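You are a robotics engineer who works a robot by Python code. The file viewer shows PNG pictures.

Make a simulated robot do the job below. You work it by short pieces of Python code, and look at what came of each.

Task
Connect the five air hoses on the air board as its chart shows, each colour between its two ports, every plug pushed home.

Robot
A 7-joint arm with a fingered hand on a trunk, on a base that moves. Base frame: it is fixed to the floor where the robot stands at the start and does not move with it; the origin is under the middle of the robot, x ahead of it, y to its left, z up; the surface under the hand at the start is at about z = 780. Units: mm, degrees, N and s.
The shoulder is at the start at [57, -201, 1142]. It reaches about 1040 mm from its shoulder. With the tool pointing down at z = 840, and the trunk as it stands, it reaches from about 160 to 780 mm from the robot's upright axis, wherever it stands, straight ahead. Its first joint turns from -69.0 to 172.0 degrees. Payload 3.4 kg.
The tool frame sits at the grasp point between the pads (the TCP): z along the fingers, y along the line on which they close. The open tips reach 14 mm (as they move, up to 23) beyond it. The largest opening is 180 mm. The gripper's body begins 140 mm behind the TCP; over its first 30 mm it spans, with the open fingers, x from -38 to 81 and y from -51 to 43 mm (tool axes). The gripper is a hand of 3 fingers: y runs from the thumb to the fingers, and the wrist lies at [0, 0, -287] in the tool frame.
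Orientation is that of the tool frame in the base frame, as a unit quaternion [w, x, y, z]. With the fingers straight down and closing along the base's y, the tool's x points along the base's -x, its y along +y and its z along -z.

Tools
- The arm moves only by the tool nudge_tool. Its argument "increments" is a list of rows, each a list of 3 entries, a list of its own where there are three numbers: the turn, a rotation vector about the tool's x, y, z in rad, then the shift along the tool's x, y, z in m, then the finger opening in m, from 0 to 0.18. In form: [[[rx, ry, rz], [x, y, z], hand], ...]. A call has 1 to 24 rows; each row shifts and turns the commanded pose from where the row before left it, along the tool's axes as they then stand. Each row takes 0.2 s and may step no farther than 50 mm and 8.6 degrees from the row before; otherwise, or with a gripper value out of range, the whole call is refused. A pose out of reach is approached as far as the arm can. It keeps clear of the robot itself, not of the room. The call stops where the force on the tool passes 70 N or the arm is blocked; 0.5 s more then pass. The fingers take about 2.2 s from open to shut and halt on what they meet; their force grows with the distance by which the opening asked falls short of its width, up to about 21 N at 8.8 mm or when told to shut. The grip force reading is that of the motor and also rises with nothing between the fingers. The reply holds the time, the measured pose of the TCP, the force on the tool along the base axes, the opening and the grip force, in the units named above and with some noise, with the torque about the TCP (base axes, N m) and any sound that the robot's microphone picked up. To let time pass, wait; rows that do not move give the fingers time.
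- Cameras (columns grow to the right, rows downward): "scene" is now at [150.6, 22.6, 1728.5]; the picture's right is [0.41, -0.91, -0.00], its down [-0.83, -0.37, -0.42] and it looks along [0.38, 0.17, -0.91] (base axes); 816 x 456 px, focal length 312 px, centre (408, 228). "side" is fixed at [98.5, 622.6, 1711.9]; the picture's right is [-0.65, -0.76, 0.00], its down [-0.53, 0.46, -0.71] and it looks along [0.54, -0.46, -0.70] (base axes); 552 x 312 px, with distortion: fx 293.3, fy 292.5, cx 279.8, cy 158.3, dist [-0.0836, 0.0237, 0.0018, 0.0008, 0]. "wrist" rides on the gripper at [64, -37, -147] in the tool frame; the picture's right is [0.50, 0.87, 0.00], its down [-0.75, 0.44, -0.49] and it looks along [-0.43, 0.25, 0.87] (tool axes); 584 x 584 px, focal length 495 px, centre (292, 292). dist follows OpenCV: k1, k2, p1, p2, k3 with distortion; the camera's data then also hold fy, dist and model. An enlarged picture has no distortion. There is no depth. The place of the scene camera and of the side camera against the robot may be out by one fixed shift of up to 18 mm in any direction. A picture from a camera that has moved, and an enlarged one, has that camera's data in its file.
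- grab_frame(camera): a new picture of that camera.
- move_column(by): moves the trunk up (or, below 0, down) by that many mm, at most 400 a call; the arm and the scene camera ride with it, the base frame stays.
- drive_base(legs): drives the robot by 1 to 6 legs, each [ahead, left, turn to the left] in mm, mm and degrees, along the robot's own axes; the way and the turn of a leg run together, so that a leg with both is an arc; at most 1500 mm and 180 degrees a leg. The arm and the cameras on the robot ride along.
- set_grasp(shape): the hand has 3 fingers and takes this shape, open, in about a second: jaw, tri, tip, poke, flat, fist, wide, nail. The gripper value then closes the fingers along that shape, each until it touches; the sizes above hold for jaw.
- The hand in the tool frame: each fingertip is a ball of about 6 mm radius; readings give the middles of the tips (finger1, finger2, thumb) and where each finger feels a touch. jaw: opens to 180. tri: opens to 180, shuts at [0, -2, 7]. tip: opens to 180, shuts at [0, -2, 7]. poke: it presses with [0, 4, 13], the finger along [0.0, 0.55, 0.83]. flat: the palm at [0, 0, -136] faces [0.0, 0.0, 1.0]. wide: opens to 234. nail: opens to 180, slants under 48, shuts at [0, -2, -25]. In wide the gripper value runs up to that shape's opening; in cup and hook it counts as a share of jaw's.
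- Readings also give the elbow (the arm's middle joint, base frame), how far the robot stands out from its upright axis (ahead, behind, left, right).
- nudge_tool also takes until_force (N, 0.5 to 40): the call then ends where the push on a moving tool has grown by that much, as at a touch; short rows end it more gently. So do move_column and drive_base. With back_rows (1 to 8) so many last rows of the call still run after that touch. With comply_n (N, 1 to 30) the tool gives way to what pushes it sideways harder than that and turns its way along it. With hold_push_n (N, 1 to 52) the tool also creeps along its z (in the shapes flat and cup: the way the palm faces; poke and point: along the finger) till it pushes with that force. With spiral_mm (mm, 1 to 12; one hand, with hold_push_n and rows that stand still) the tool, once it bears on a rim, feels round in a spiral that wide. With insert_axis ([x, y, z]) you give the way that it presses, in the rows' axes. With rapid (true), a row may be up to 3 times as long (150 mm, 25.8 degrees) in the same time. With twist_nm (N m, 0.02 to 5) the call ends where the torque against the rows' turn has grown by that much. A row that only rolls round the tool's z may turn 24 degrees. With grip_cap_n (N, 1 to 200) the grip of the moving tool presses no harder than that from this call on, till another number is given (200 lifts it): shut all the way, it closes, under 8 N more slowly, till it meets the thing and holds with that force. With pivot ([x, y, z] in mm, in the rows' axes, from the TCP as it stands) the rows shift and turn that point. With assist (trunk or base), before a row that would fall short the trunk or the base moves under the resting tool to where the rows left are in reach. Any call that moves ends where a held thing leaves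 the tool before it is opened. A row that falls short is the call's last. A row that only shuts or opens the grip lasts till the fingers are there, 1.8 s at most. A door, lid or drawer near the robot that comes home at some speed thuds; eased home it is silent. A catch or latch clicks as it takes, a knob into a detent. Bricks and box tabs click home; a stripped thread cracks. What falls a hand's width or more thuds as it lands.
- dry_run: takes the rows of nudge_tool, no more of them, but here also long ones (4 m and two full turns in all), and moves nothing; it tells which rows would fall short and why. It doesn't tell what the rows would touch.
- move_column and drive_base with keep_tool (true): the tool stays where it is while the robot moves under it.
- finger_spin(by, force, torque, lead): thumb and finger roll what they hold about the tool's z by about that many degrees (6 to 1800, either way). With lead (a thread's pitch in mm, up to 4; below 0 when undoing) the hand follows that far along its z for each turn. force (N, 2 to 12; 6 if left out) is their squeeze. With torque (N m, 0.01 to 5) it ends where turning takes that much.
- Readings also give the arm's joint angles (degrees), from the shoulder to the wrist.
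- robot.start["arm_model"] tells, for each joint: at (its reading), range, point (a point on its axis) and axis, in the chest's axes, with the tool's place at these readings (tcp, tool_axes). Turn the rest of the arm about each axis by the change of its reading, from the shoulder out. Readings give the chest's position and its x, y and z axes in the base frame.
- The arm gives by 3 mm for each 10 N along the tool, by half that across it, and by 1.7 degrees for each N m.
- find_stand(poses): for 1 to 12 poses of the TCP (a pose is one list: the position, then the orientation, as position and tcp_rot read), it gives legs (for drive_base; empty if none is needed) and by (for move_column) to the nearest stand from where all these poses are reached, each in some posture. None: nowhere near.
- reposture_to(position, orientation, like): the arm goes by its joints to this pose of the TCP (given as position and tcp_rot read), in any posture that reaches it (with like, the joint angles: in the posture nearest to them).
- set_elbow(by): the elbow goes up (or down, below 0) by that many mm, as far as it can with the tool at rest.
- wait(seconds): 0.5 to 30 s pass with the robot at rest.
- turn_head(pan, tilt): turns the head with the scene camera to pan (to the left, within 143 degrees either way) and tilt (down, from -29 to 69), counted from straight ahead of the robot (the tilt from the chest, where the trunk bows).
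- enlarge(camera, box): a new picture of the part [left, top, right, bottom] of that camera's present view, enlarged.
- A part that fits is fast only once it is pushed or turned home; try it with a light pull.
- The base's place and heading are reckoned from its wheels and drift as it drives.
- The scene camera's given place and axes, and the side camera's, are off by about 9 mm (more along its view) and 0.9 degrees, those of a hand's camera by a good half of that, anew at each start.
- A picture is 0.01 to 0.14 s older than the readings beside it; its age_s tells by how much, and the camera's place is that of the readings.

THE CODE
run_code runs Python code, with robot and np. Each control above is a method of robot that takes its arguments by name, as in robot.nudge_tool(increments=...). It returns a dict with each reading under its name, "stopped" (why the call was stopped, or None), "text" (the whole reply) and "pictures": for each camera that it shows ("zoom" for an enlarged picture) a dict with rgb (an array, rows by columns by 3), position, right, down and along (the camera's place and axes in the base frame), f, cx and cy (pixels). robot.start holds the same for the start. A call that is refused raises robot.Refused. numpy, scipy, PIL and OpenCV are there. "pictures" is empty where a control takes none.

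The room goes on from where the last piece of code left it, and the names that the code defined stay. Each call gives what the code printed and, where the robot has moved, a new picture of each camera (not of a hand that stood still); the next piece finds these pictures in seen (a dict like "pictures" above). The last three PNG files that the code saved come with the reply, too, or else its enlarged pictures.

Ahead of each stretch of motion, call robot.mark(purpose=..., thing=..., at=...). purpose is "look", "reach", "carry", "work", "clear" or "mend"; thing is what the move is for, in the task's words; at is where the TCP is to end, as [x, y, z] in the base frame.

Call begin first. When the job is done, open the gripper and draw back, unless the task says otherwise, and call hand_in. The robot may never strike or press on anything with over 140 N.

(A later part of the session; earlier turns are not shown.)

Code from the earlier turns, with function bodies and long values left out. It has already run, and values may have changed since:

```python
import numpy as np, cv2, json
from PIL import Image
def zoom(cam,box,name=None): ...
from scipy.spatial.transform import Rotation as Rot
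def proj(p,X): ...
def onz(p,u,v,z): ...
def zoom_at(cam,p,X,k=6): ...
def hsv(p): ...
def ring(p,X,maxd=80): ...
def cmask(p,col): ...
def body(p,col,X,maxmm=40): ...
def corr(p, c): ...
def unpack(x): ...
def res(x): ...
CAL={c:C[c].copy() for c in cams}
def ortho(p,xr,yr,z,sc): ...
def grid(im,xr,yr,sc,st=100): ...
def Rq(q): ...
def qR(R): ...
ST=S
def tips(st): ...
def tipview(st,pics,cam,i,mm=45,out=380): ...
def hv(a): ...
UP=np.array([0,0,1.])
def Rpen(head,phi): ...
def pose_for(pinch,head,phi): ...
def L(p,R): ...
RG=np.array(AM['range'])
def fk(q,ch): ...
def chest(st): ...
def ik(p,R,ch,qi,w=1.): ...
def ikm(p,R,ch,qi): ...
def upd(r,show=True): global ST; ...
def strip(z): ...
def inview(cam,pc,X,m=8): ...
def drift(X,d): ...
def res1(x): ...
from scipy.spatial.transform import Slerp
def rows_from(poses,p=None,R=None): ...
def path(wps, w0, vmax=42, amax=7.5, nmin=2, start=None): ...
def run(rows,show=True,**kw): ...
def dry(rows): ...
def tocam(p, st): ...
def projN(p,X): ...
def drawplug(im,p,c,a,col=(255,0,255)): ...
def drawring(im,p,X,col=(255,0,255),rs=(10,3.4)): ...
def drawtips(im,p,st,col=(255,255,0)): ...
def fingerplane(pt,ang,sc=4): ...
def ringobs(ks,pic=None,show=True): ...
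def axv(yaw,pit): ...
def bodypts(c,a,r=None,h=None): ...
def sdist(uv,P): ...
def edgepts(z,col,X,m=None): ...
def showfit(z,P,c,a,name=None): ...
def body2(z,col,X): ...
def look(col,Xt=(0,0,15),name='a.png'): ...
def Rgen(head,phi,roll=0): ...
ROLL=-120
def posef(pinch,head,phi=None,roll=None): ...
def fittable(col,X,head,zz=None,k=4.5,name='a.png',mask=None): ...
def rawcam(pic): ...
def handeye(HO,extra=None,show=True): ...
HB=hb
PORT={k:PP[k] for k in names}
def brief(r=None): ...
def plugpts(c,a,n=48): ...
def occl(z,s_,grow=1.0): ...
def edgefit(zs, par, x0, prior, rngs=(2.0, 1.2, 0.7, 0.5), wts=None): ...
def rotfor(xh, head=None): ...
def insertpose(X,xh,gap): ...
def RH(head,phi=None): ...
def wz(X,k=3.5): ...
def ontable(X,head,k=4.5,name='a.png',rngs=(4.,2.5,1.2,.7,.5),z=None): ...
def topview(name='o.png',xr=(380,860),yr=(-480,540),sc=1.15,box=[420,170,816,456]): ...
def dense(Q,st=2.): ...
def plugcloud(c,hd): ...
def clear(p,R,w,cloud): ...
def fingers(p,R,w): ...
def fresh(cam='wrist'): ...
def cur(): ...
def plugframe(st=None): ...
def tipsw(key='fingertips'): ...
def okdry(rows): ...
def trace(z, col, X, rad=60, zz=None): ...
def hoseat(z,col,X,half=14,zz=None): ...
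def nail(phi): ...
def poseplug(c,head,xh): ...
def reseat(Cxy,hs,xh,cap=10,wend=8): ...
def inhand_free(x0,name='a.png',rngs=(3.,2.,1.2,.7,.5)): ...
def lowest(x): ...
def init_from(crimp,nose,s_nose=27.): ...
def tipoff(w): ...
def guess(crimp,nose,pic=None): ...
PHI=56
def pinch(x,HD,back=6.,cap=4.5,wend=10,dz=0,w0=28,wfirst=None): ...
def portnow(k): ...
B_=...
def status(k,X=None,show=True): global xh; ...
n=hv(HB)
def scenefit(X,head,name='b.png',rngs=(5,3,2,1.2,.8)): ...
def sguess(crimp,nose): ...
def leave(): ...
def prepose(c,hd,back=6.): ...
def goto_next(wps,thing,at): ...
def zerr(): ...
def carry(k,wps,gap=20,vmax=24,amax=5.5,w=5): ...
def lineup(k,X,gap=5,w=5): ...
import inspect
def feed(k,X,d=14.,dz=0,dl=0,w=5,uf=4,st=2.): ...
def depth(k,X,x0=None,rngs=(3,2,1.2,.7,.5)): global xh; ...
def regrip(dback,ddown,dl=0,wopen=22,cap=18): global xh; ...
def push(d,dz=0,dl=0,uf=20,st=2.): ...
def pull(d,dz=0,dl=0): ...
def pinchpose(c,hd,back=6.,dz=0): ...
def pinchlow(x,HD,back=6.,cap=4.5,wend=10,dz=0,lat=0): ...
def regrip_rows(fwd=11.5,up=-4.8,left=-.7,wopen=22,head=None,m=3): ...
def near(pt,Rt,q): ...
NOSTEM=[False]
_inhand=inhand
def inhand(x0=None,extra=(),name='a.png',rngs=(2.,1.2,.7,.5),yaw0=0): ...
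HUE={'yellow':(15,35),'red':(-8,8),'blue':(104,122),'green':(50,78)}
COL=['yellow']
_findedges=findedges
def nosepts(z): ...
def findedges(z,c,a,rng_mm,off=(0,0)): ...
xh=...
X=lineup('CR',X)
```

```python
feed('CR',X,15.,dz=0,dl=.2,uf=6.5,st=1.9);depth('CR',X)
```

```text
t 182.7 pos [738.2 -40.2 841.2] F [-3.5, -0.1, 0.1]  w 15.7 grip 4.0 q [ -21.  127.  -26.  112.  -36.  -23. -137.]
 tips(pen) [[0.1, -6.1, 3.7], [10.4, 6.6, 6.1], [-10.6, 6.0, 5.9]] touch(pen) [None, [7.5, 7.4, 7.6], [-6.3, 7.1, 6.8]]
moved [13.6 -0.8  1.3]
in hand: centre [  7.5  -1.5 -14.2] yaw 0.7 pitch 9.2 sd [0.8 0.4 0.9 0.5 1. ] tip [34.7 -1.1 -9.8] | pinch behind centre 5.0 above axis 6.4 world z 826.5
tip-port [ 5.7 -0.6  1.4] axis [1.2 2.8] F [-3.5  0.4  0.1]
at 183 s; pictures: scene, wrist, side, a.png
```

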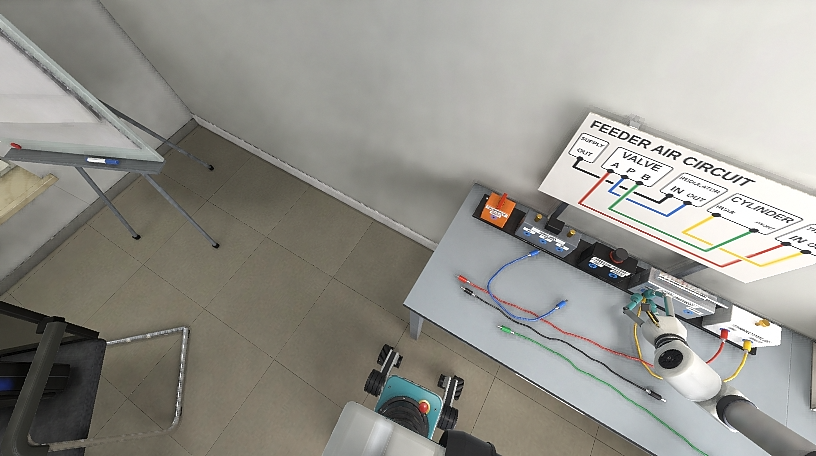

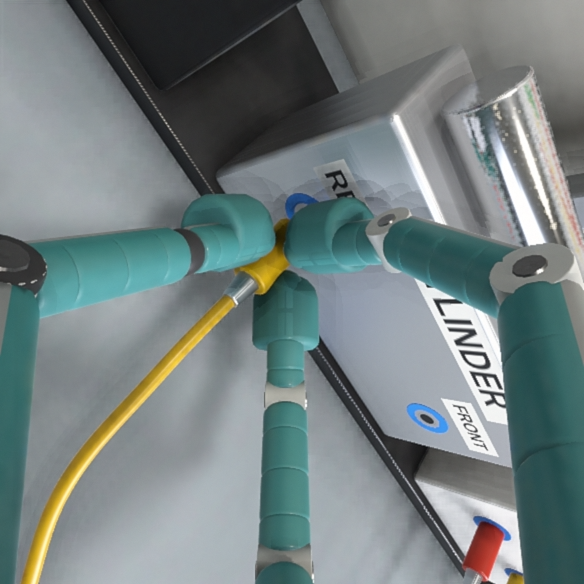

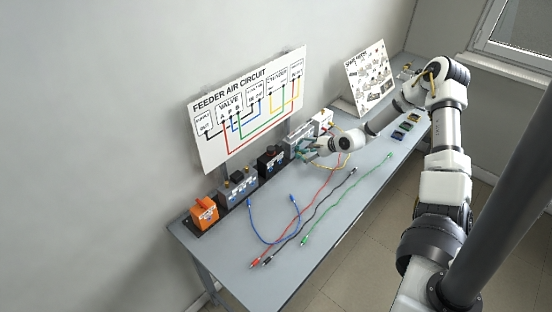

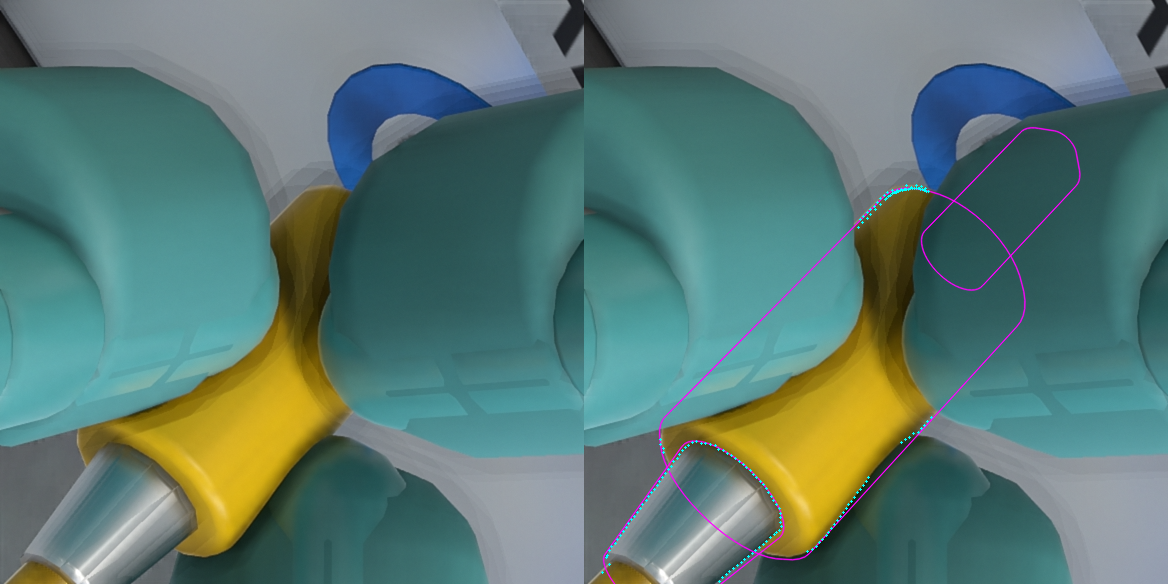

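```python
def reseat(fwd=11.5,up=-4.8,left=-.7,wopen=24,head=None,phi=None,m=2,sag=1.):
    p,F=plugframe();R=F@Rgen(0,PHI,ROLL);c=p+F@xh[:3];a=F@axv(xh[3],xh[4]);tip=c+27.6*a
    c2=tip-27.6*n;c2=np.r_[(c+c2)[:2]/2,min(c2[2],c[2]+.5)]
    Rg=RH(HB if head is None else head,phi);Q=Rgen(0,PHI,ROLL);Fg=Rg@Q.T;pg=c2-Fg@np.array([fwd,left,up])
    sl=Slerp([0,1],Rot.from_matrix([R,Rg]));piv=np.array([2.4,0,-8.])
    a0=p+F@piv;a1=pg+Fg@piv;ps=[(p,R,wopen)]
    for i in range(m):
        u=(i+1)/m;Ru=sl(u).as_matrix();ps.append((a0+(a1-a0)*u-Ru@Q.T@piv,Ru,wopen))
    print('pinch point moves',B_.T@(a1-a0))
    return rows_from(ps,p,R),pg,Rg
rows,pg,Rg=reseat()
if okdry(rows):
    run(rows,False);brief();print('err',B_.T@(cur()[0]-pg))
    depth('CR',X,[11.5,-.7,-5.8,0,5])
```

```text
pinch point moves [-4.8 -0.4 -9.4]
t 185.2 pos [733.8 -40.5 833.8] F [0.4, -0.9, -0.4]  w 24.0 grip 0.0 q [ -24.  122.  -26.  113.  -39.  -34. -139.]
 tips(pen) [[-0.0, -18.5, 7.6], [15.5, 8.7, 6.8], [-15.8, 9.1, 6.7]] touch(pen) []
err [2.3 2.4 0.7]
in hand: centre [ 9.  -1.5 -6.7] yaw 1.3 pitch 4.3 sd [0.5 0.3 0.5 0.4 0.6] tip [36.5 -0.9 -4.6] | pinch behind centre 8.7 above axis -3.9 world z 825.9
tip-port [5.5 1.2 1.7] axis [1.2 4.5] F [ 0.3 -0.9 -0.4]
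at 185 s; pictures: scene, wrist, side, a.png
```

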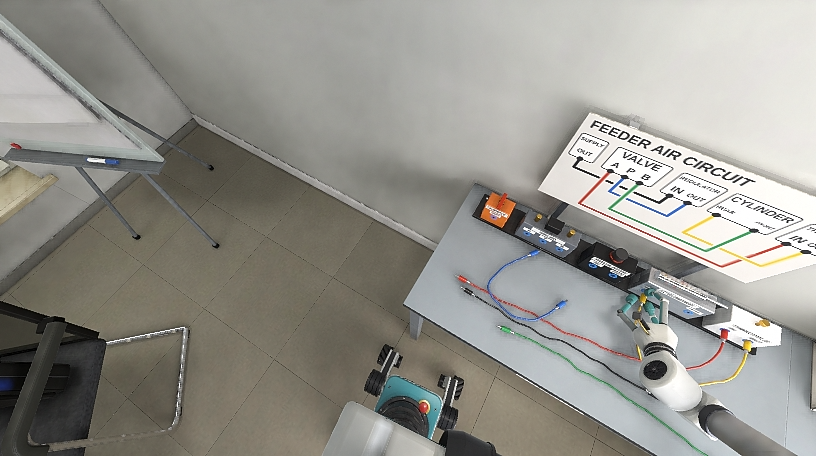

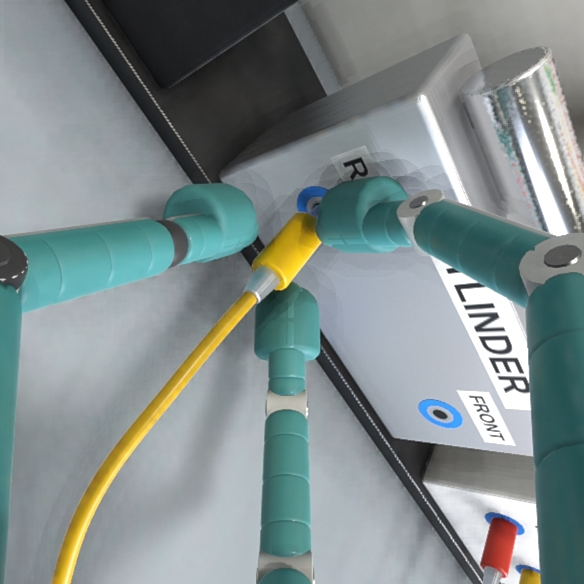

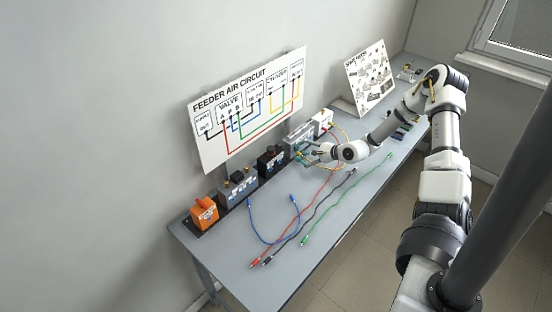

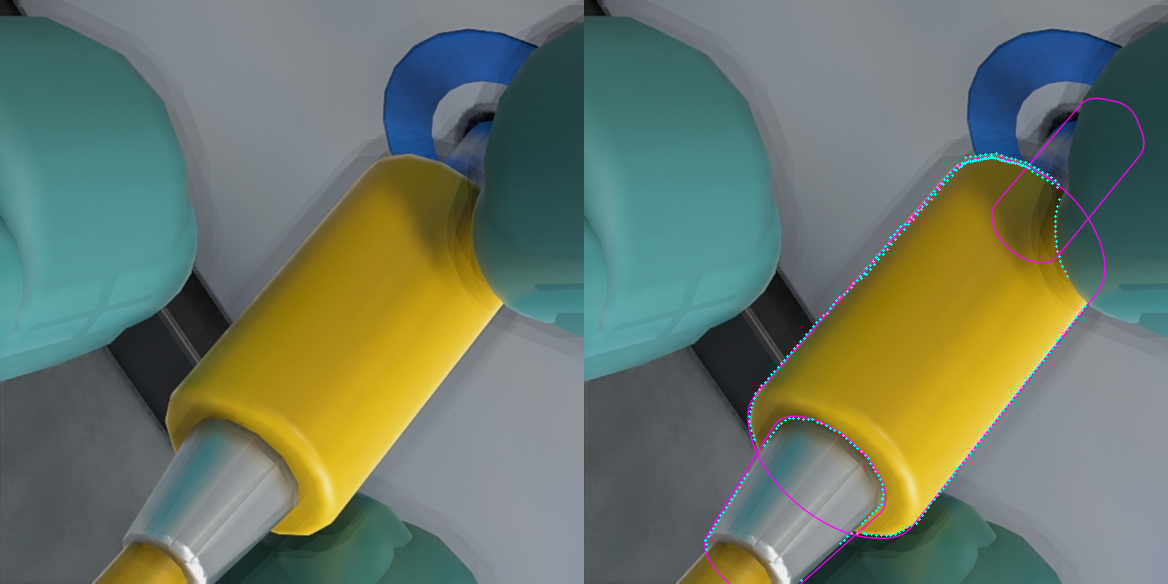

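```python
def firm(fwd=11.5,up=-5.3,left=-.3,cap=20):
    p,F=plugframe();R=F@Rgen(0,PHI,ROLL);pg=p+F@(xh[:3]-np.array([fwd,left,up]));print('shift',B_.T@(pg-p))
    run(rows_from([(pg,R,22),(pg,R,21.9),(pg,R,2),(pg,R,2)],p,R),False,grip_cap_n=cap);brief()
firm();depth('CR',X,[11.5,-.3,-4.6,1,2],rngs=(2,1.2,.7,.5))
```

```text
shift [-2.5 -1.2 -1.4]
t 187.0 pos [731.4 -42.8 831.9] F [-0.2, -1.0, 3.1] [0.01, 0.15, 1.25] w 14.3 grip 19.8 q [ -23.  122.  -27.  114.  -39.  -34. -139.]
 tips(pen) [[1.4, -14.1, 7.3], [9.3, 3.9, 5.8], [-8.0, 4.9, 5.9]] touch(pen) [[-0.9, -13.3, 12.4], [6.2, 3.3, 6.2], [-5.0, 3.9, 4.6]]
in hand: centre [11.3 -1.1 -5.2] yaw 2.6 pitch -0.6 sd [0.7 0.4 0.7 0.5 0.6] tip [38.8  0.1 -5.5] | pinch behind centre 8.8 above axis -1.8 world z 826.6
tip-port [ 4.1 -1.4  0.1] axis [ 2.5 -0.1] F [0.  0.1 1.2]
at 187 s; pictures: scene, wrist, side, a.png
```

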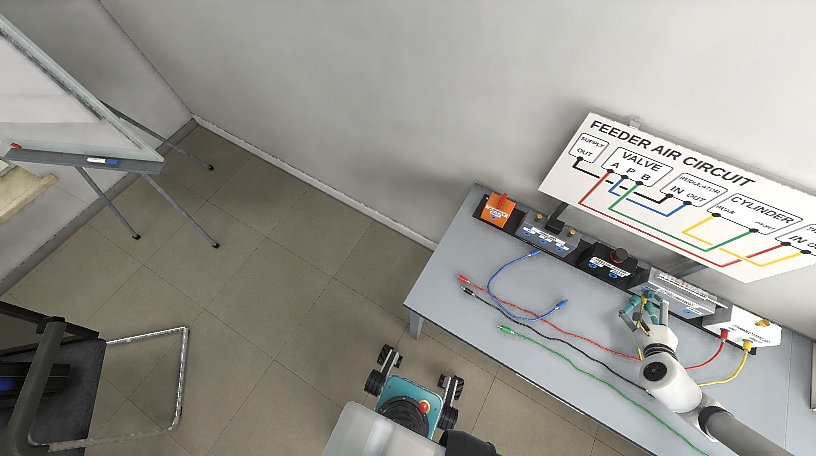

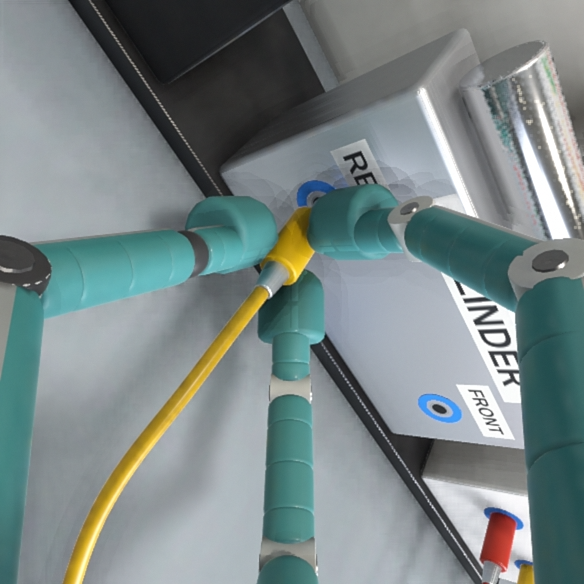

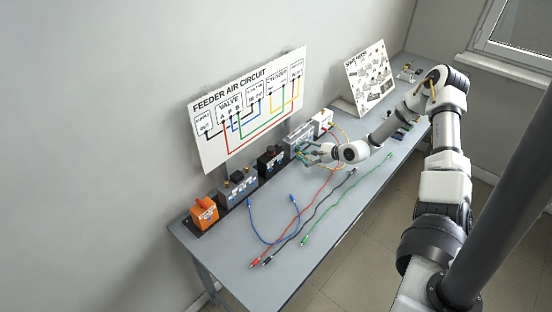

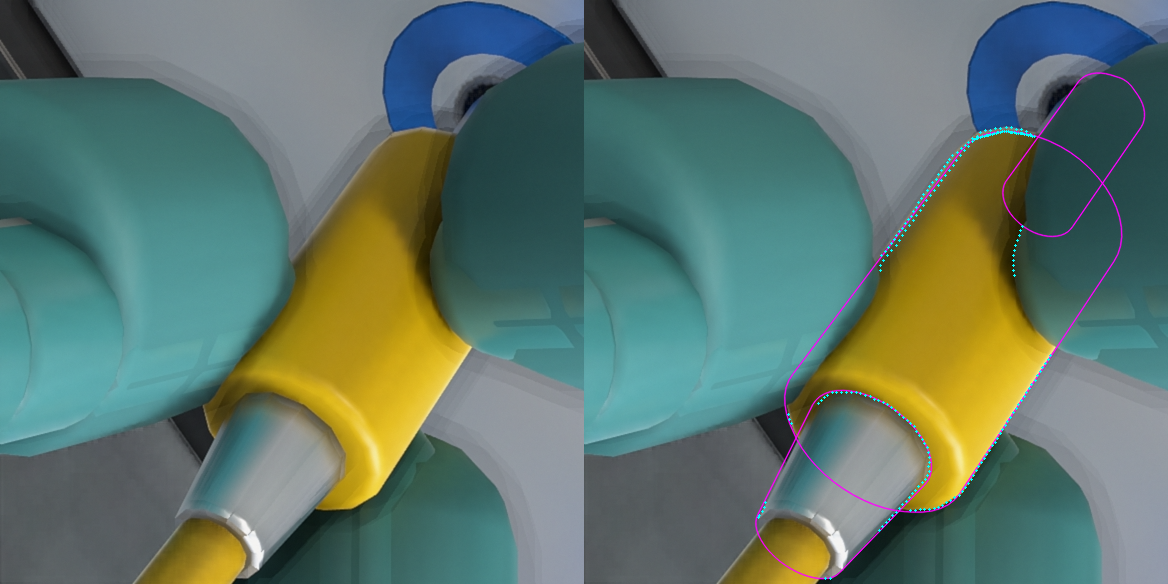

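```python
push(19.,dz=.5,dl=.7,uf=26);print(B_.T@np.array(ST['wrist_torque'])*1000);depth('CR',X,[8.5,-.6,-5,1,2],rngs=(2,1.2,.7,.5))
```

```text
t 189.6 pos [743.2 -39.2 834.7] F [-14.6, -2.7, 7.3]  w 15.2 grip 19.7 q [ -26.  122.  -24.  112.  -38.  -32. -138.]
 tips(pen) [[0.5, -12.6, 5.8], [9.5, 5.1, 5.7], [-9.0, 5.6, 6.3]] touch(pen) [[-0.1, -11.7, 11.4], [6.1, 5.3, 6.4], [-6.9, 3.5, 4.5]]
 >> heard: snap
moved [12.7  1.9  2.8]
[  15.  -193.6  -20. ]
in hand: centre [ 9.2 -1.  -5.8] yaw 0.3 pitch -2.4 sd [0.8 0.4 0.8 0.5 0.7] tip [36.8 -0.9 -7. ] | pinch behind centre 7.1 above axis -2.2 world z 828.8
tip-port [14.7 -0.5  1.4] axis [ 0.1 -2. ] F [-14.8  -0.8   7.3]
at 190 s; pictures: scene, wrist, side, a.png
```

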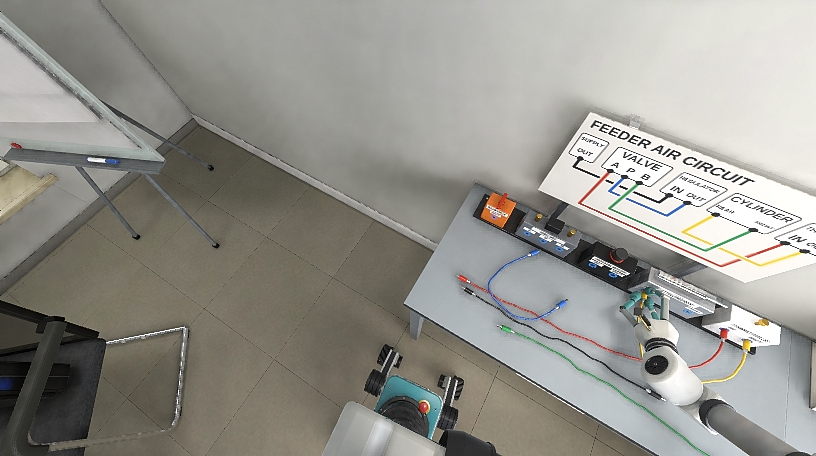

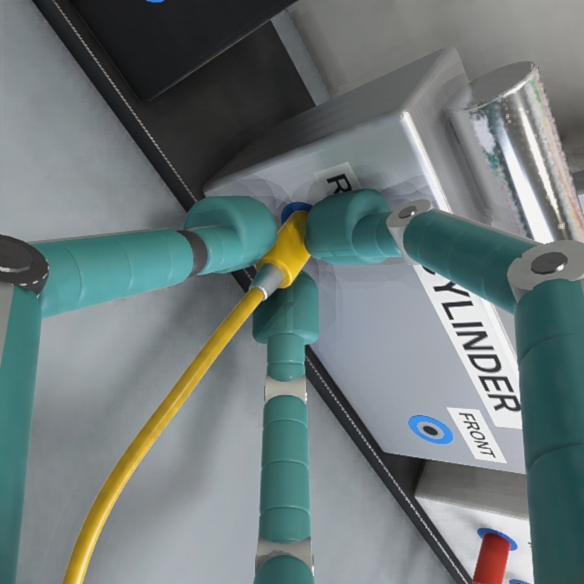

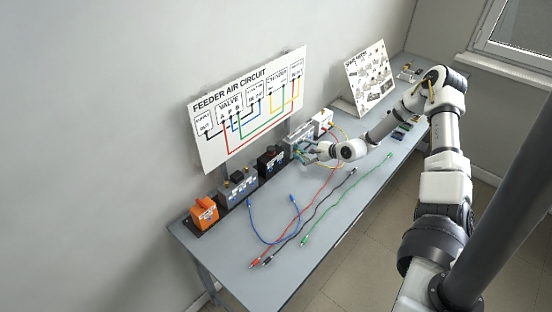

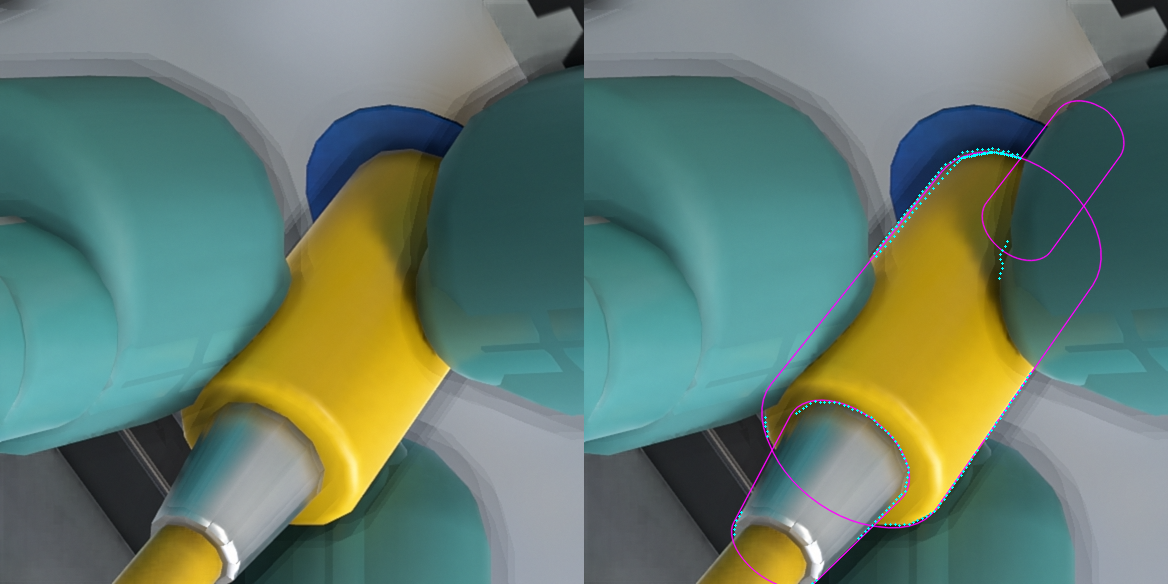

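```python
pull(11.5,dz=1.2)
xs=scenefit(np.array([600.,121]),-18)
pre,Rg=prepose(xs,xs[3]);print(pre)
lv=leave();r1=rows_from(lv)
wps=[(np.array([690.,-25,868]),RH(3),28),(np.array([610.,85,855]),RH(-12),28),(pre,Rg,28)]
r2=path(wps,28,start=lv[-1][:2]);print(len(r2),okdry(r1+r2))
```

```text
t 191.0 pos [741.  -41.2 833.6] F [4.8, 0.3, 1.7] [4.21, 0.08, 1.35] w 15.0 grip 20.6 q [ -24.  122.  -25.  112.  -38.  -33. -138.]
 tips(pen) [[0.5, -12.6, 5.8], [9.0, 3.7, 5.8], [-9.0, 5.6, 6.3]] touch(pen) [[-1.1, -12.3, 10.7], [6.7, 4.1, 6.0], [-6.5, 4.4, 5.1]]
moved [-1.5 -1.2 -0.7] F [ 4.2 -0.5  1.4]
on bench [598.3 122.3 786.  -19.5] sd [0.2 0.1 0.4 0.4]
[576.9 129.9 820.9]
would fall short: row 8, 9, 10, 11 (row 8: joint 2, 4 at its end (1 is at the shoulder); short by 22.0 mm and 2.0 degrees; another posture of the arm reaches the last pose; with assist the robot looks for a place from which the rows are in reach)
fingertips at the last pose, as now bent (base frame): [[585.0, 125.0, 828.0], [573.0, 120.0, 814.0], [578.0, 138.0, 812.0]]
8 False
at 191 s; pictures: scene, wrist, side, b.png
```

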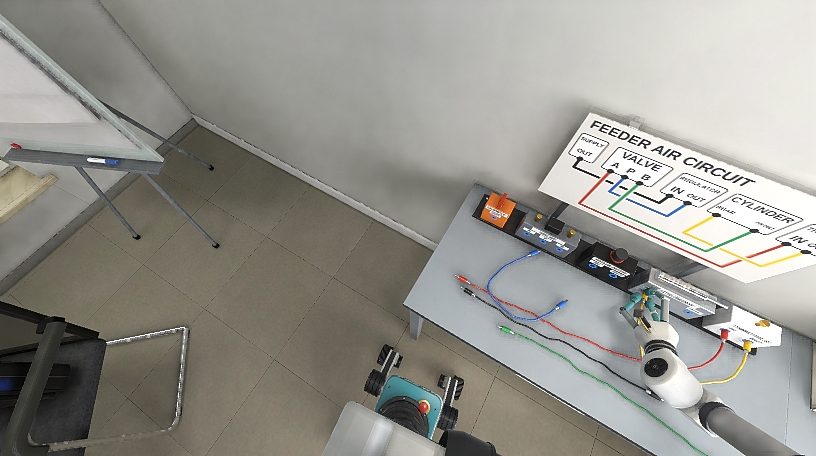

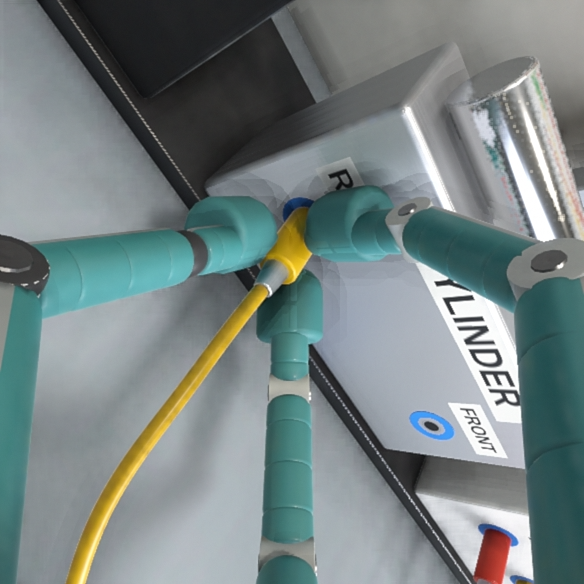

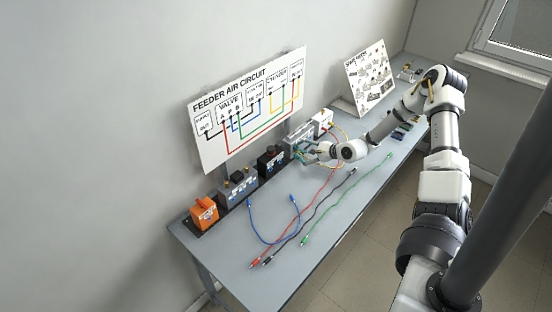

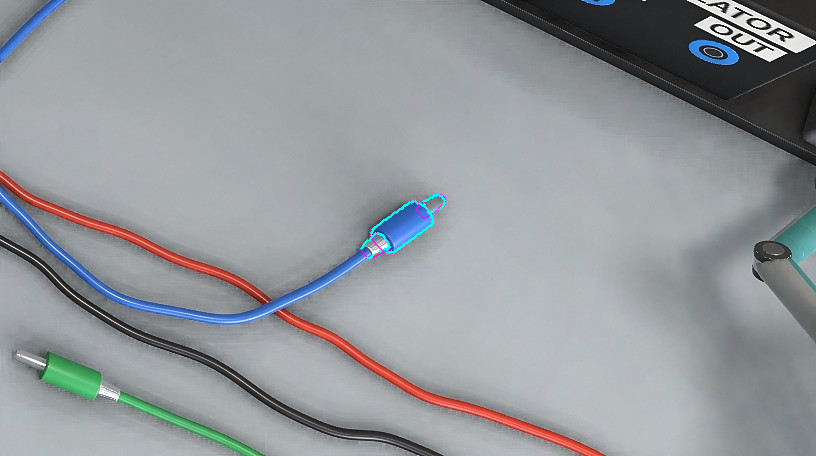

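```python
ch0=chest(ST);qn=np.array(ST['joint angles'])
def P_(c,hd):return pinchpose(np.array(c,float),hd)
def I_(k):return insertpose(PORT[k],np.array([10,-1,-8,0,3.]),-5)
KEY=[('blueR',P_((598,122),-19.5)),('RO',I_('RO')),('blueL',P_((690,262),-28)),('P',I_('P')),('redL',P_((483,395),97)),('A',I_('A')),('blkL',P_((462,360),92)),('S',I_('S')),('blkR',P_((536,-172),-85)),('RI',I_('RI')),('grnR',P_((489,-382),-88)),('CF',I_('CF')),('grnL',P_((439,219),104)),('B',I_('B'))]
def best(p,R,ch):
    res=[]
    for qi in ([-30,125,0,110,-30,-40,-135],[-45,135,0,95,-140,-55,-70],[-20,110,-30,120,40,-70,-150]):
        q,e=ikm(p,R,ch,np.array(qi,float))
        if e<2 and q[5]<0:res.append((np.min(np.minimum(q-RG[:,0],RG[:,1]-q)),q))
    return max(res,key=lambda a:a[0]) if res else (-9,np.zeros(7))
for (a,l,u) in [(0,0,0),(0,0,130),(-100,0,0),(0,200,80),(-80,200,0),(-60,200,60),(-100,130,0)]:
    ch=(ch0[0]+a*hv(15)+l*hv(105)+u*UP,ch0[1]);out=[best(*k[1],ch) for k in KEY]
    print((a,l,u),' '.join('%s:%d'%(k[0],o[0]) for k,o in zip(KEY,out)))
    if (a,l,u) in[(0,0,130),(-80,200,0)]:
        for k,o in zip(KEY,out):print('    ',k[0],np.round(o[1]))
```

```text
(0, 0, 0) blueR:0 RO:14 blueL:-9 P:3 redL:5 A:0 blkL:11 S:-9 blkR:13 RI:12 grnR:22 CF:38 grnL:10 B:7
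(0, 0, 130) blueR:-9 RO:5 blueL:-9 P:-9 redL:-9 A:-9 blkL:-9 S:-9 blkR:-9 RI:1 grnR:22 CF:32 grnL:-9 B:-9
     blueR [0. 0. 0. 0. 0. 0. 0.]
     RO [ -61.  132.   -3.  110.  -28.  -50. -138.]
     blueL [0. 0. 0. 0. 0. 0. 0.]
     P [0. 0. 0. 0. 0. 0. 0.]
     redL [0. 0. 0. 0. 0. 0. 0.]
     A [0. 0. 0. 0. 0. 0. 0.]
     blkL [0. 0. 0. 0. 0. 0. 0.]
     S [0. 0. 0. 0. 0. 0. 0.]
     blkR [0. 0. 0. 0. 0. 0. 0.]
     RI [ -65.  137.    3.  114.  -19.  -55. -142.]
     grnR [  -2.   83.  -44.  105.   24.  -88. -150.]
     CF [   3.   87.  -38.   84.  -68.   -5. -140.]
     grnL [0. 0. 0. 0. 0. 0. 0.]
     B [0. 0. 0. 0. 0. 0. 0.]
(-100, 0, 0) blueR:1 RO:11 blueL:-9 P:0 redL:0 A:-9 blkL:5 S:-9 blkR:8 RI:8 grnR:26 CF:25 grnL:7 B:3
(0, 200, 80) blueR:6 RO:29 blueL:-9 P:13 redL:5 A:9 blkL:8 S:0 blkR:9 RI:23 grnR:11 CF:3 grnL:5 B:16
(-80, 200, 0) blueR:16 RO:25 blueL:1 P:10 redL:7 A:8 blkL:11 S:1 blkR:15 RI:23 grnR:14 CF:4 grnL:11 B:13
     blueR [ -44.  130.  -10.  123.    1.  -62. -144.]
     RO [ -38.  121.   -1.   80. -107.   -4.  -66.]
     blueL [ -64.  144.   25.  109.   32.  -71. -155.]
     P [ -44.  136.   -0.  108.  -10.  -33. -149.]
     redL [ -53.  139.   10.   88. -150.  -53.  -72.]
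     A [ -48.  139.    6.  111.   -1.  -39. -155.]
     blkL [ -48.  136.    3.   93. -146.  -51.  -77.]
     S [ -57.  145.   23.  113.   15.  -50. -166.]
     blkR [ -51.  123.    3.   98.   58.  -73. -150.]
     RI [ -38.  124.   -7.   89.  -50.  -13. -121.]
     grnR [ -51.  122.  -21.   78.   65.  -43. -155.]
     CF [ -62.  123.   -2.   39. -136.  -36.  -23.]
     grnL [ -53.  136.   -9.   76. -150.  -77.  -86.]
     B [ -42.  133.   -5.  103.  -21.  -27. -142.]
(-60, 200, 60) blueR:9 RO:18 blueL:-9 P:12 redL:4 A:8 blkL:8 S:1 blkR:6 RI:18 grnR:4 CF:-9 grnL:4 B:15
(-100, 130, 0) blueR:12 RO:21 blueL:-9 P:6 redL:5 A:3 blkL:9 S:-9 blkR:13 RI:15 grnR:20 CF:15 grnL:9 B:9
at 191 s; pictures: none, as the robot has not moved
```

```python
b0=np.array([21.6,282.5,0])
def stand(a,l,u,t):
    Rz=Rot.from_euler('z',t,degrees=True).as_matrix();return (b0+a*hv(15)+l*hv(105)+Rz@(ch0[0]-b0)+u*UP,Rz@ch0[1])
for (a,l,u,t) in [(0,0,-100,0),(-80,0,-100,0),(-80,150,-80,0),(-60,250,-80,0),(-40,300,0,0),(-60,300,-50,0),(-80,0,0,20),(-80,100,0,15),(-80,100,-70,15),(-80,200,-60,0),(-60,200,-120,0)]:
    ch=stand(a,l,u,t);out=[best(*k[1],ch) for k in KEY]
    print((a,l,u,t),' '.join('%s:%d'%(k[0],o[0]) for k,o in zip(KEY,out)))
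```

```text
(0, 0, -100, 0) blueR:-9 RO:10 blueL:-9 P:3 redL:5 A:0 blkL:9 S:-9 blkR:7 RI:8 grnR:15 CF:17 grnL:8 B:6
(-80, 0, -100, 0) blueR:3 RO:8 blueL:-9 P:0 redL:1 A:-9 blkL:5 S:-9 blkR:14 RI:6 grnR:19 CF:13 grnL:7 B:2
(-80, 150, -80, 0) blueR:10 RO:23 blueL:2 P:6 redL:6 A:4 blkL:9 S:-9 blkR:19 RI:14 grnR:17 CF:16 grnL:8 B:8
(-60, 250, -80, 0) blueR:15 RO:14 blueL:8 P:11 redL:8 A:8 blkL:10 S:4 blkR:17 RI:15 grnR:7 CF:5 grnL:10 B:14
(-40, 300, 0, 0) blueR:25 RO:23 blueL:10 P:18 redL:10 A:14 blkL:13 S:8 blkR:18 RI:25 grnR:-9 CF:-9 grnL:7 B:23
(-60, 300, -50, 0) blueR:17 RO:17 blueL:9 P:16 redL:9 A:12 blkL:11 S:6 blkR:15 RI:17 grnR:-9 CF:-9 grnL:13 B:21
(-80, 0, 0, 20) blueR:2 RO:25 blueL:2 P:13 redL:17 A:10 blkL:21 S:3 blkR:18 RI:19 grnR:25 CF:29 grnL:17 B:14
(-80, 100, 0, 15) blueR:8 RO:30 blueL:7 P:14 redL:15 A:12 blkL:18 S:6 blkR:29 RI:25 grnR:25 CF:29 grnL:17 B:16
(-80, 100, -70, 15) blueR:1 RO:21 blueL:11 P:11 redL:12 A:9 blkL:14 S:6 blkR:22 RI:17 grnR:18 CF:22 grnL:11 B:12
(-80, 200, -60, 0) blueR:15 RO:16 blueL:5 P:9 redL:7 A:6 blkL:9 S:1 blkR:19 RI:22 grnR:14 CF:14 grnL:9 B:11
(-60, 200, -120, 0) blueR:9 RO:10 blueL:7 P:6 redL:7 A:5 blkL:9 S:0 blkR:16 RI:20 grnR:12 CF:16 grnL:8 B:9
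at 191 s; pictures: none, as the robot has not moved
```

```python
for (a,l,u,t) in [(-80,180,0,15),(-60,150,0,22),(-100,150,0,20),(-60,200,0,15),(-100,100,0,28),(-70,200,0,22)]:
    ch=stand(a,l,u,t);out=[best(*k[1],ch) for k in KEY]
    print((a,l,u,t),' '.join('%s:%d'%(k[0],o[0]) for k,o in zip(KEY,out)))
pc=corr(fresh('scene'),CAL['scene'])
for nm,u in dict(leg=(416,336),wheelL=(385,350),wheelR=(455,378),chair=(190,328),chair2=(180,425),easel=(218,246)).items():print(nm,onz(pc,*u,20))
Image.fromarray(zoom('scene',[330,290,530,456])['rgb']).save('c.png')
```

```text
(-80, 180, 0, 15) blueR:15 RO:36 blueL:13 P:17 redL:15 A:15 blkL:19 S:10 blkR:25 RI:32 grnR:30 CF:35 grnL:19 B:20
(-60, 150, 0, 22) blueR:9 RO:30 blueL:18 P:20 redL:19 A:16 blkL:23 S:13 blkR:25 RI:29 grnR:30 CF:36 grnL:21 B:25
(-100, 150, 0, 20) blueR:13 RO:34 blueL:14 P:17 redL:17 A:15 blkL:22 S:11 blkR:26 RI:31 grnR:30 CF:35 grnL:21 B:25
(-60, 200, 0, 15) blueR:14 RO:33 blueL:16 P:18 redL:16 A:16 blkL:18 S:11 blkR:25 RI:33 grnR:30 CF:32 grnL:19 B:26
(-100, 100, 0, 28) blueR:8 RO:26 blueL:18 P:18 redL:19 A:16 blkL:21 S:13 blkR:26 RI:25 grnR:30 CF:34 grnL:22 B:24
(-70, 200, 0, 22) blueR:15 RO:30 blueL:20 P:24 redL:18 A:20 blkL:22 S:14 blkR:25 RI:32 grnR:34 CF:38 grnL:24 B:27
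leg [332.7 452.   20. ]
wheelL [180.7 534.8  20. ]
wheelR [296.1 181.   20. ]
chair [-377.6 1417.6   20. ]
chair2 [-668.9 1079.5   20. ]
easel [   6.3 1686.9   20. ]
at 191 s; pictures: c.png
```

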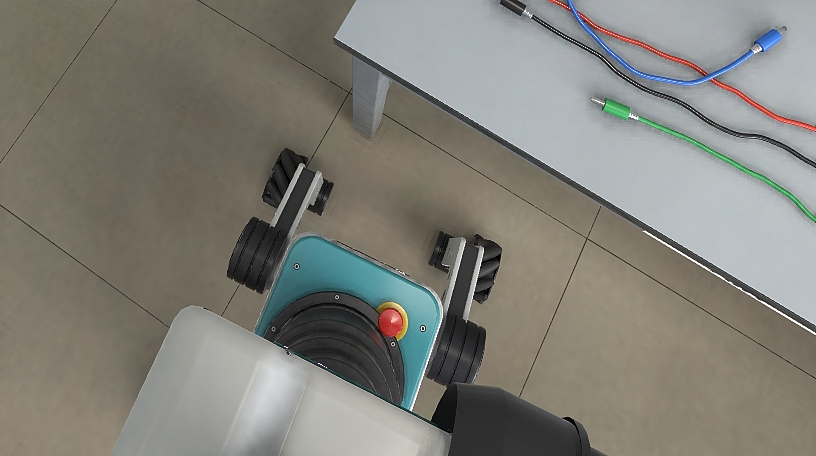

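```python
lv=leave();r1=rows_from(lv);wp=[(np.array([685.,-15,872]),RH(2),28)]
r2=path(wp,28,start=lv[-1][:2])
robot.mark(purpose='clear',thing='yellow hose plug in CYLINDER REAR',at=[685,-15,872])
if okdry(r1+r2):
    run(r1+r2,False);brief()
    print(ringobs(['RI','RO','CR','B'],fresh()).keys())
    robot.mark(purpose='reach',thing='blue hose, right plug',at=[590,125,797])
    r=upd(robot.drive_base(legs=[[-34,209,20]],keep_tool=True),False);print(r['text'])
```

```text
t 194.1 pos [680.9 -15.6 870.7] F [-0.3, 0.7, 0.2]  w 28.1 grip 0.1 q [ -19.  133.  -33.  129.  -28.  -44. -139.]
 tips(pen) [[0.1, -20.0, 7.1], [17.4, 10.7, 8.8], [-17.2, 9.7, 7.6]] touch(pen) []
RO left,up,radius [-0.93, -1.98, 10.68] inl 1.00 D 234
CR left,up,radius [-2.0, -1.73, 10.61] inl 0.71 D 256
dict_keys(['RO', 'CR'])
clock: 199.2
position: [679.7, -17.5, 870.7]
tcp_rot: [0.111, 0.851, 0.245, 0.45]
contact_force: [0.9, -0.2, 0.0]
wrist_torque: [0.03, 0.04, 0.0]
grip_width: 28.1
grasp_force: 0.0
shape: jaw
fingertips: [[17.3, 10.1, 7.1], [-18.0, 9.7, 8.8], [0.2, -19.8, 7.6]]
joint angles: [18.6, 123.2, -76.8, 90.2, -90.6, -21.3, -79.7]
elbow: [231.3, 30.0, 1324.8]
trunk travel left (down, up): [-252.0, 290.0]
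robot x, y, heading: [-94.9, 459.7, 34.5]
stands out: [392.0, 277.0, 257.0, 862.0]
chest position: [-60.5, 473.7, 1145.6]
chest axes: [[0.8166, 0.5641, -0.1226], [-0.5677, 0.8232, 0.0066], [0.1046, 0.0642, 0.9924]]
head pan, tilt: [23.9, 65.2]
at 199 s; pictures: scene, wrist, side, 856_zoom.png, 857_zoom.png
```

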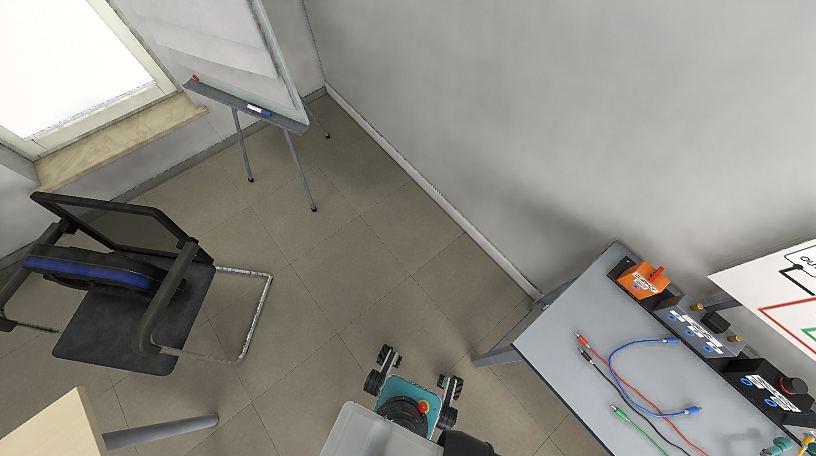

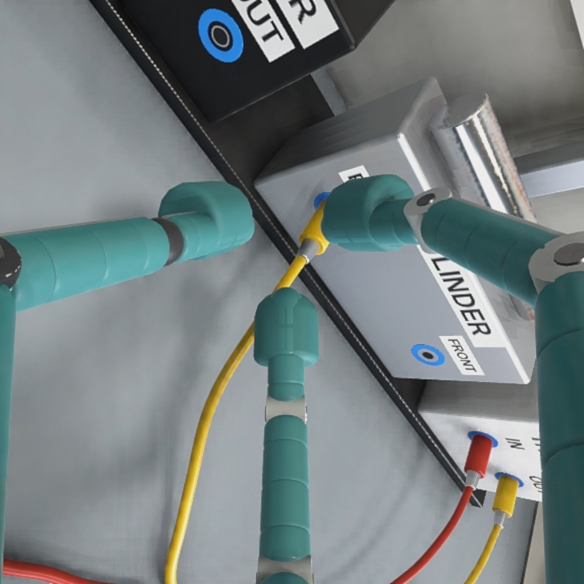

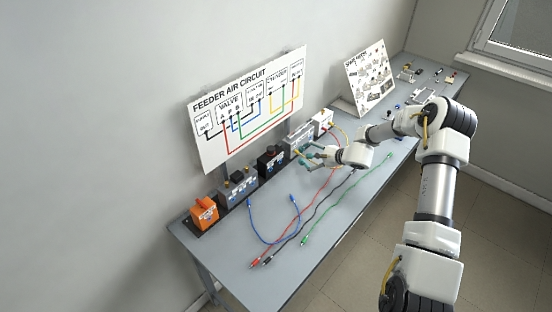

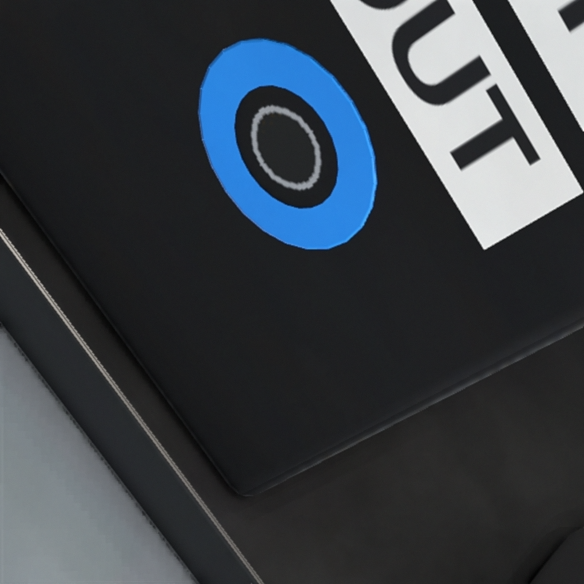

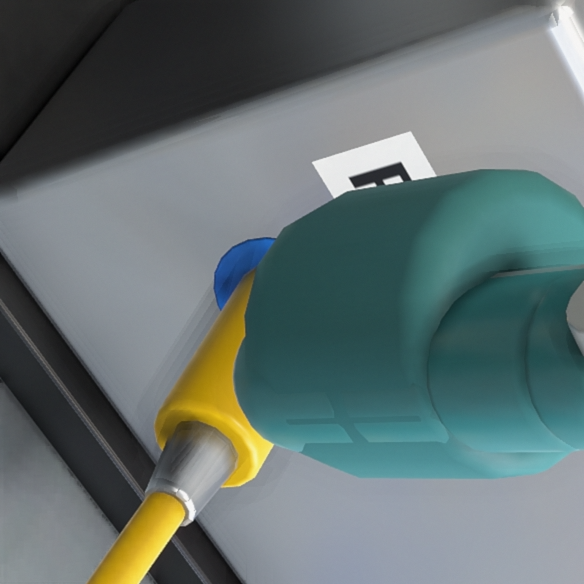

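```python
robot.mark(purpose='look',thing='air board and hoses',at=[680,-17,871])
r=upd(robot.turn_head(pan=-52,tilt=52),False)
o=ringobs(['RO','CR','CF','TI','TO'],fresh())
print(CAL)
pc=corr(fresh('scene'),CAL['scene']);print({k:proj(pc,PORT[k]).round(1) for k in PORT})
```

```text
RO left,up,radius [-2.38, -4.5, 10.91] inl 1.00 D 238
CR left,up,radius [-5.53, -4.76, 10.83] inl 0.76 D 260
CF left,up,radius [-9.79, -5.24, 10.86] inl 1.00 D 328
TI left,up,radius [80523.34, 42626.37, 91114.36] inl 0.17 D 90764
TO left,up,radius [88855.89, 603.58, 88864.22] inl 0.17 D 88491
{'scene': array([ -0. ,   0. ,  -0. ,   0.3, -14.1,   7.7]), 'side': array([ 0. , -0. , -0. , -3.7,  0.7,  0.6]), 'wrist': array([ 0. , -0. , -0. ,  1.1,  1.3,  3.1])}
{'S': array([365., 256.]), 'A': array([395.2, 245.3]), 'P': array([408.2, 240.2]), 'B': array([420.8, 235.3]), 'RI': array([444.7, 225.1]), 'RO': array([458.4, 219.8]), 'CR': array([478.8, 211.9]), 'CF': array([503.4, 202.4]), 'TI': array([522.5, 195. ]), 'TO': array([533.5, 190.7])}
at 201 s; pictures: scene, wrist, side, 864_zoom.png, 865_zoom.png, 866_zoom.png
```

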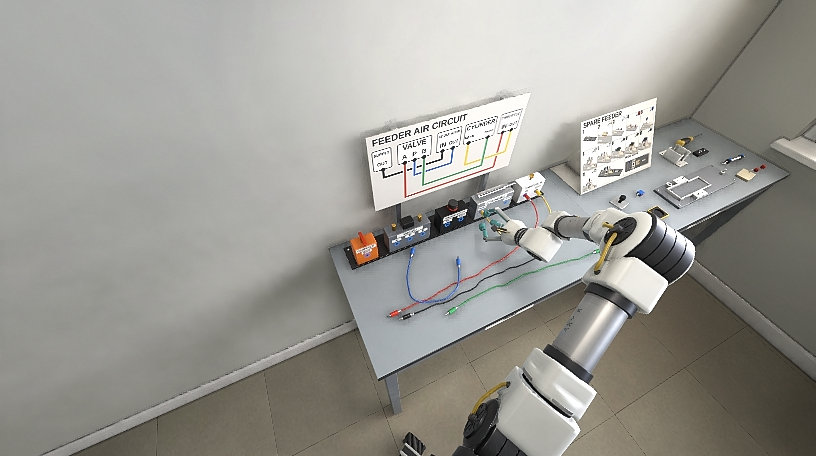

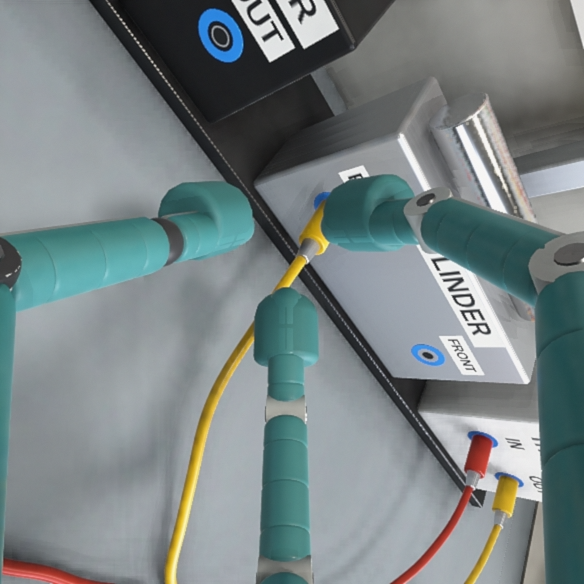

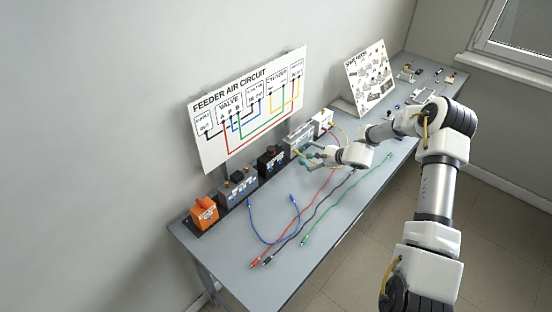

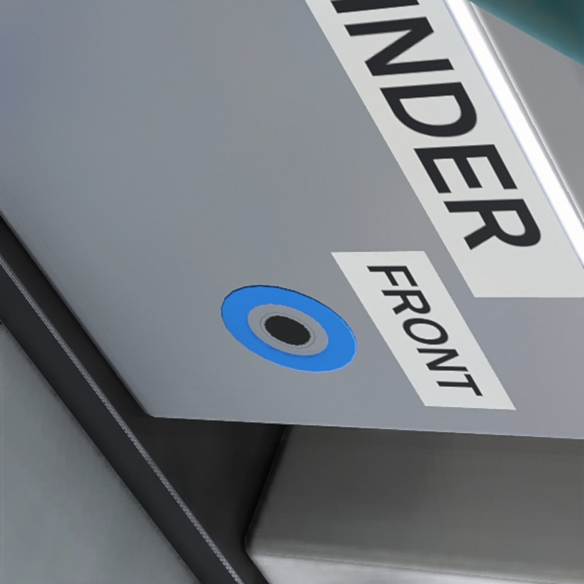

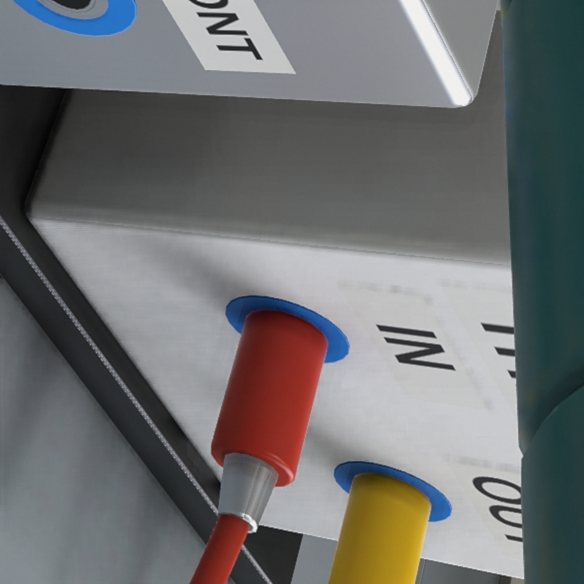

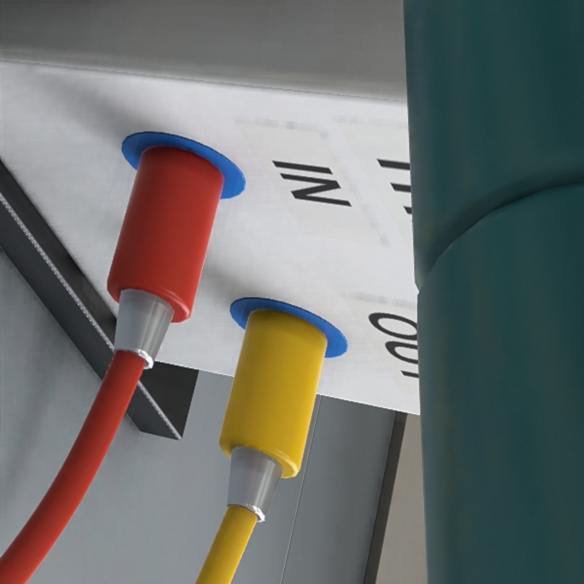

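```python
cp=corr(fresh(),CAL['wrist'])['position']
D={}
for k in ['RO','CR','CF']:
    Xr=cp+(o[k]['X']-cp)*10.47/o[k]['r'];Xz=cp+(o[k]['X']-cp)*(827.9-cp[2])/(o[k]['X'][2]-cp[2]);D[k]=(Xr+Xz)/2-PORT[k];print(k,B_.T@(Xr-PORT[k]),B_.T@(Xz-PORT[k]))
# scene rings
pc=corr(fresh('scene'),CAL['scene']);SO={}
for k in ['S','A','P','B','RI','RO']:
    z=zoom_at('scene',pc,PORT[k],6);zc=corr(z,CAL['scene']);h=hsv(z)
    m=((h[...,0]>98)&(h[...,0]<125)&(h[...,1]>90)&(h[...,2]>110)).astype(np.uint8);u=proj(zc,PORT[k])
    cs=[c for c in cv2.findContours(m,cv2.RETR_EXTERNAL,cv2.CHAIN_APPROX_NONE)[0] if len(c)>30]
    c=min(cs,key=lambda c:np.linalg.norm(c[:,0].mean(0)-u));e=cv2.fitEllipse(c);SO[k]=(z,np.array(e[0])+.5)
    print(k,np.round(e[1]),B_.T@(onz(zc,*SO[k][1],827.9)-PORT[k]))
```

```text
RO [-7.2 -2.   2. ] [-5.  -2.1 -0. ]
CR [-5.8 -2.1  0.5] [-5.2 -2.4 -0. ]
CF [-6.3 -1.7  0.5] [-5.8 -2.4 -0. ]
S [19. 34.] [-0.4 -8.6 -0. ]
A [20. 36.] [ 2.9 -8.3  0.1]
P [20. 35.] [ 2.6 -8.7  0.1]
B [19. 35.] [ 2.3 -9.4  0.1]
RI [17. 33.] [ -2.  -10.1  -0. ]
RO [17. 33.] [ -2.3 -10.1  -0. ]
at 201 s; pictures: 874_zoom.png, 875_zoom.png, 876_zoom.png
```

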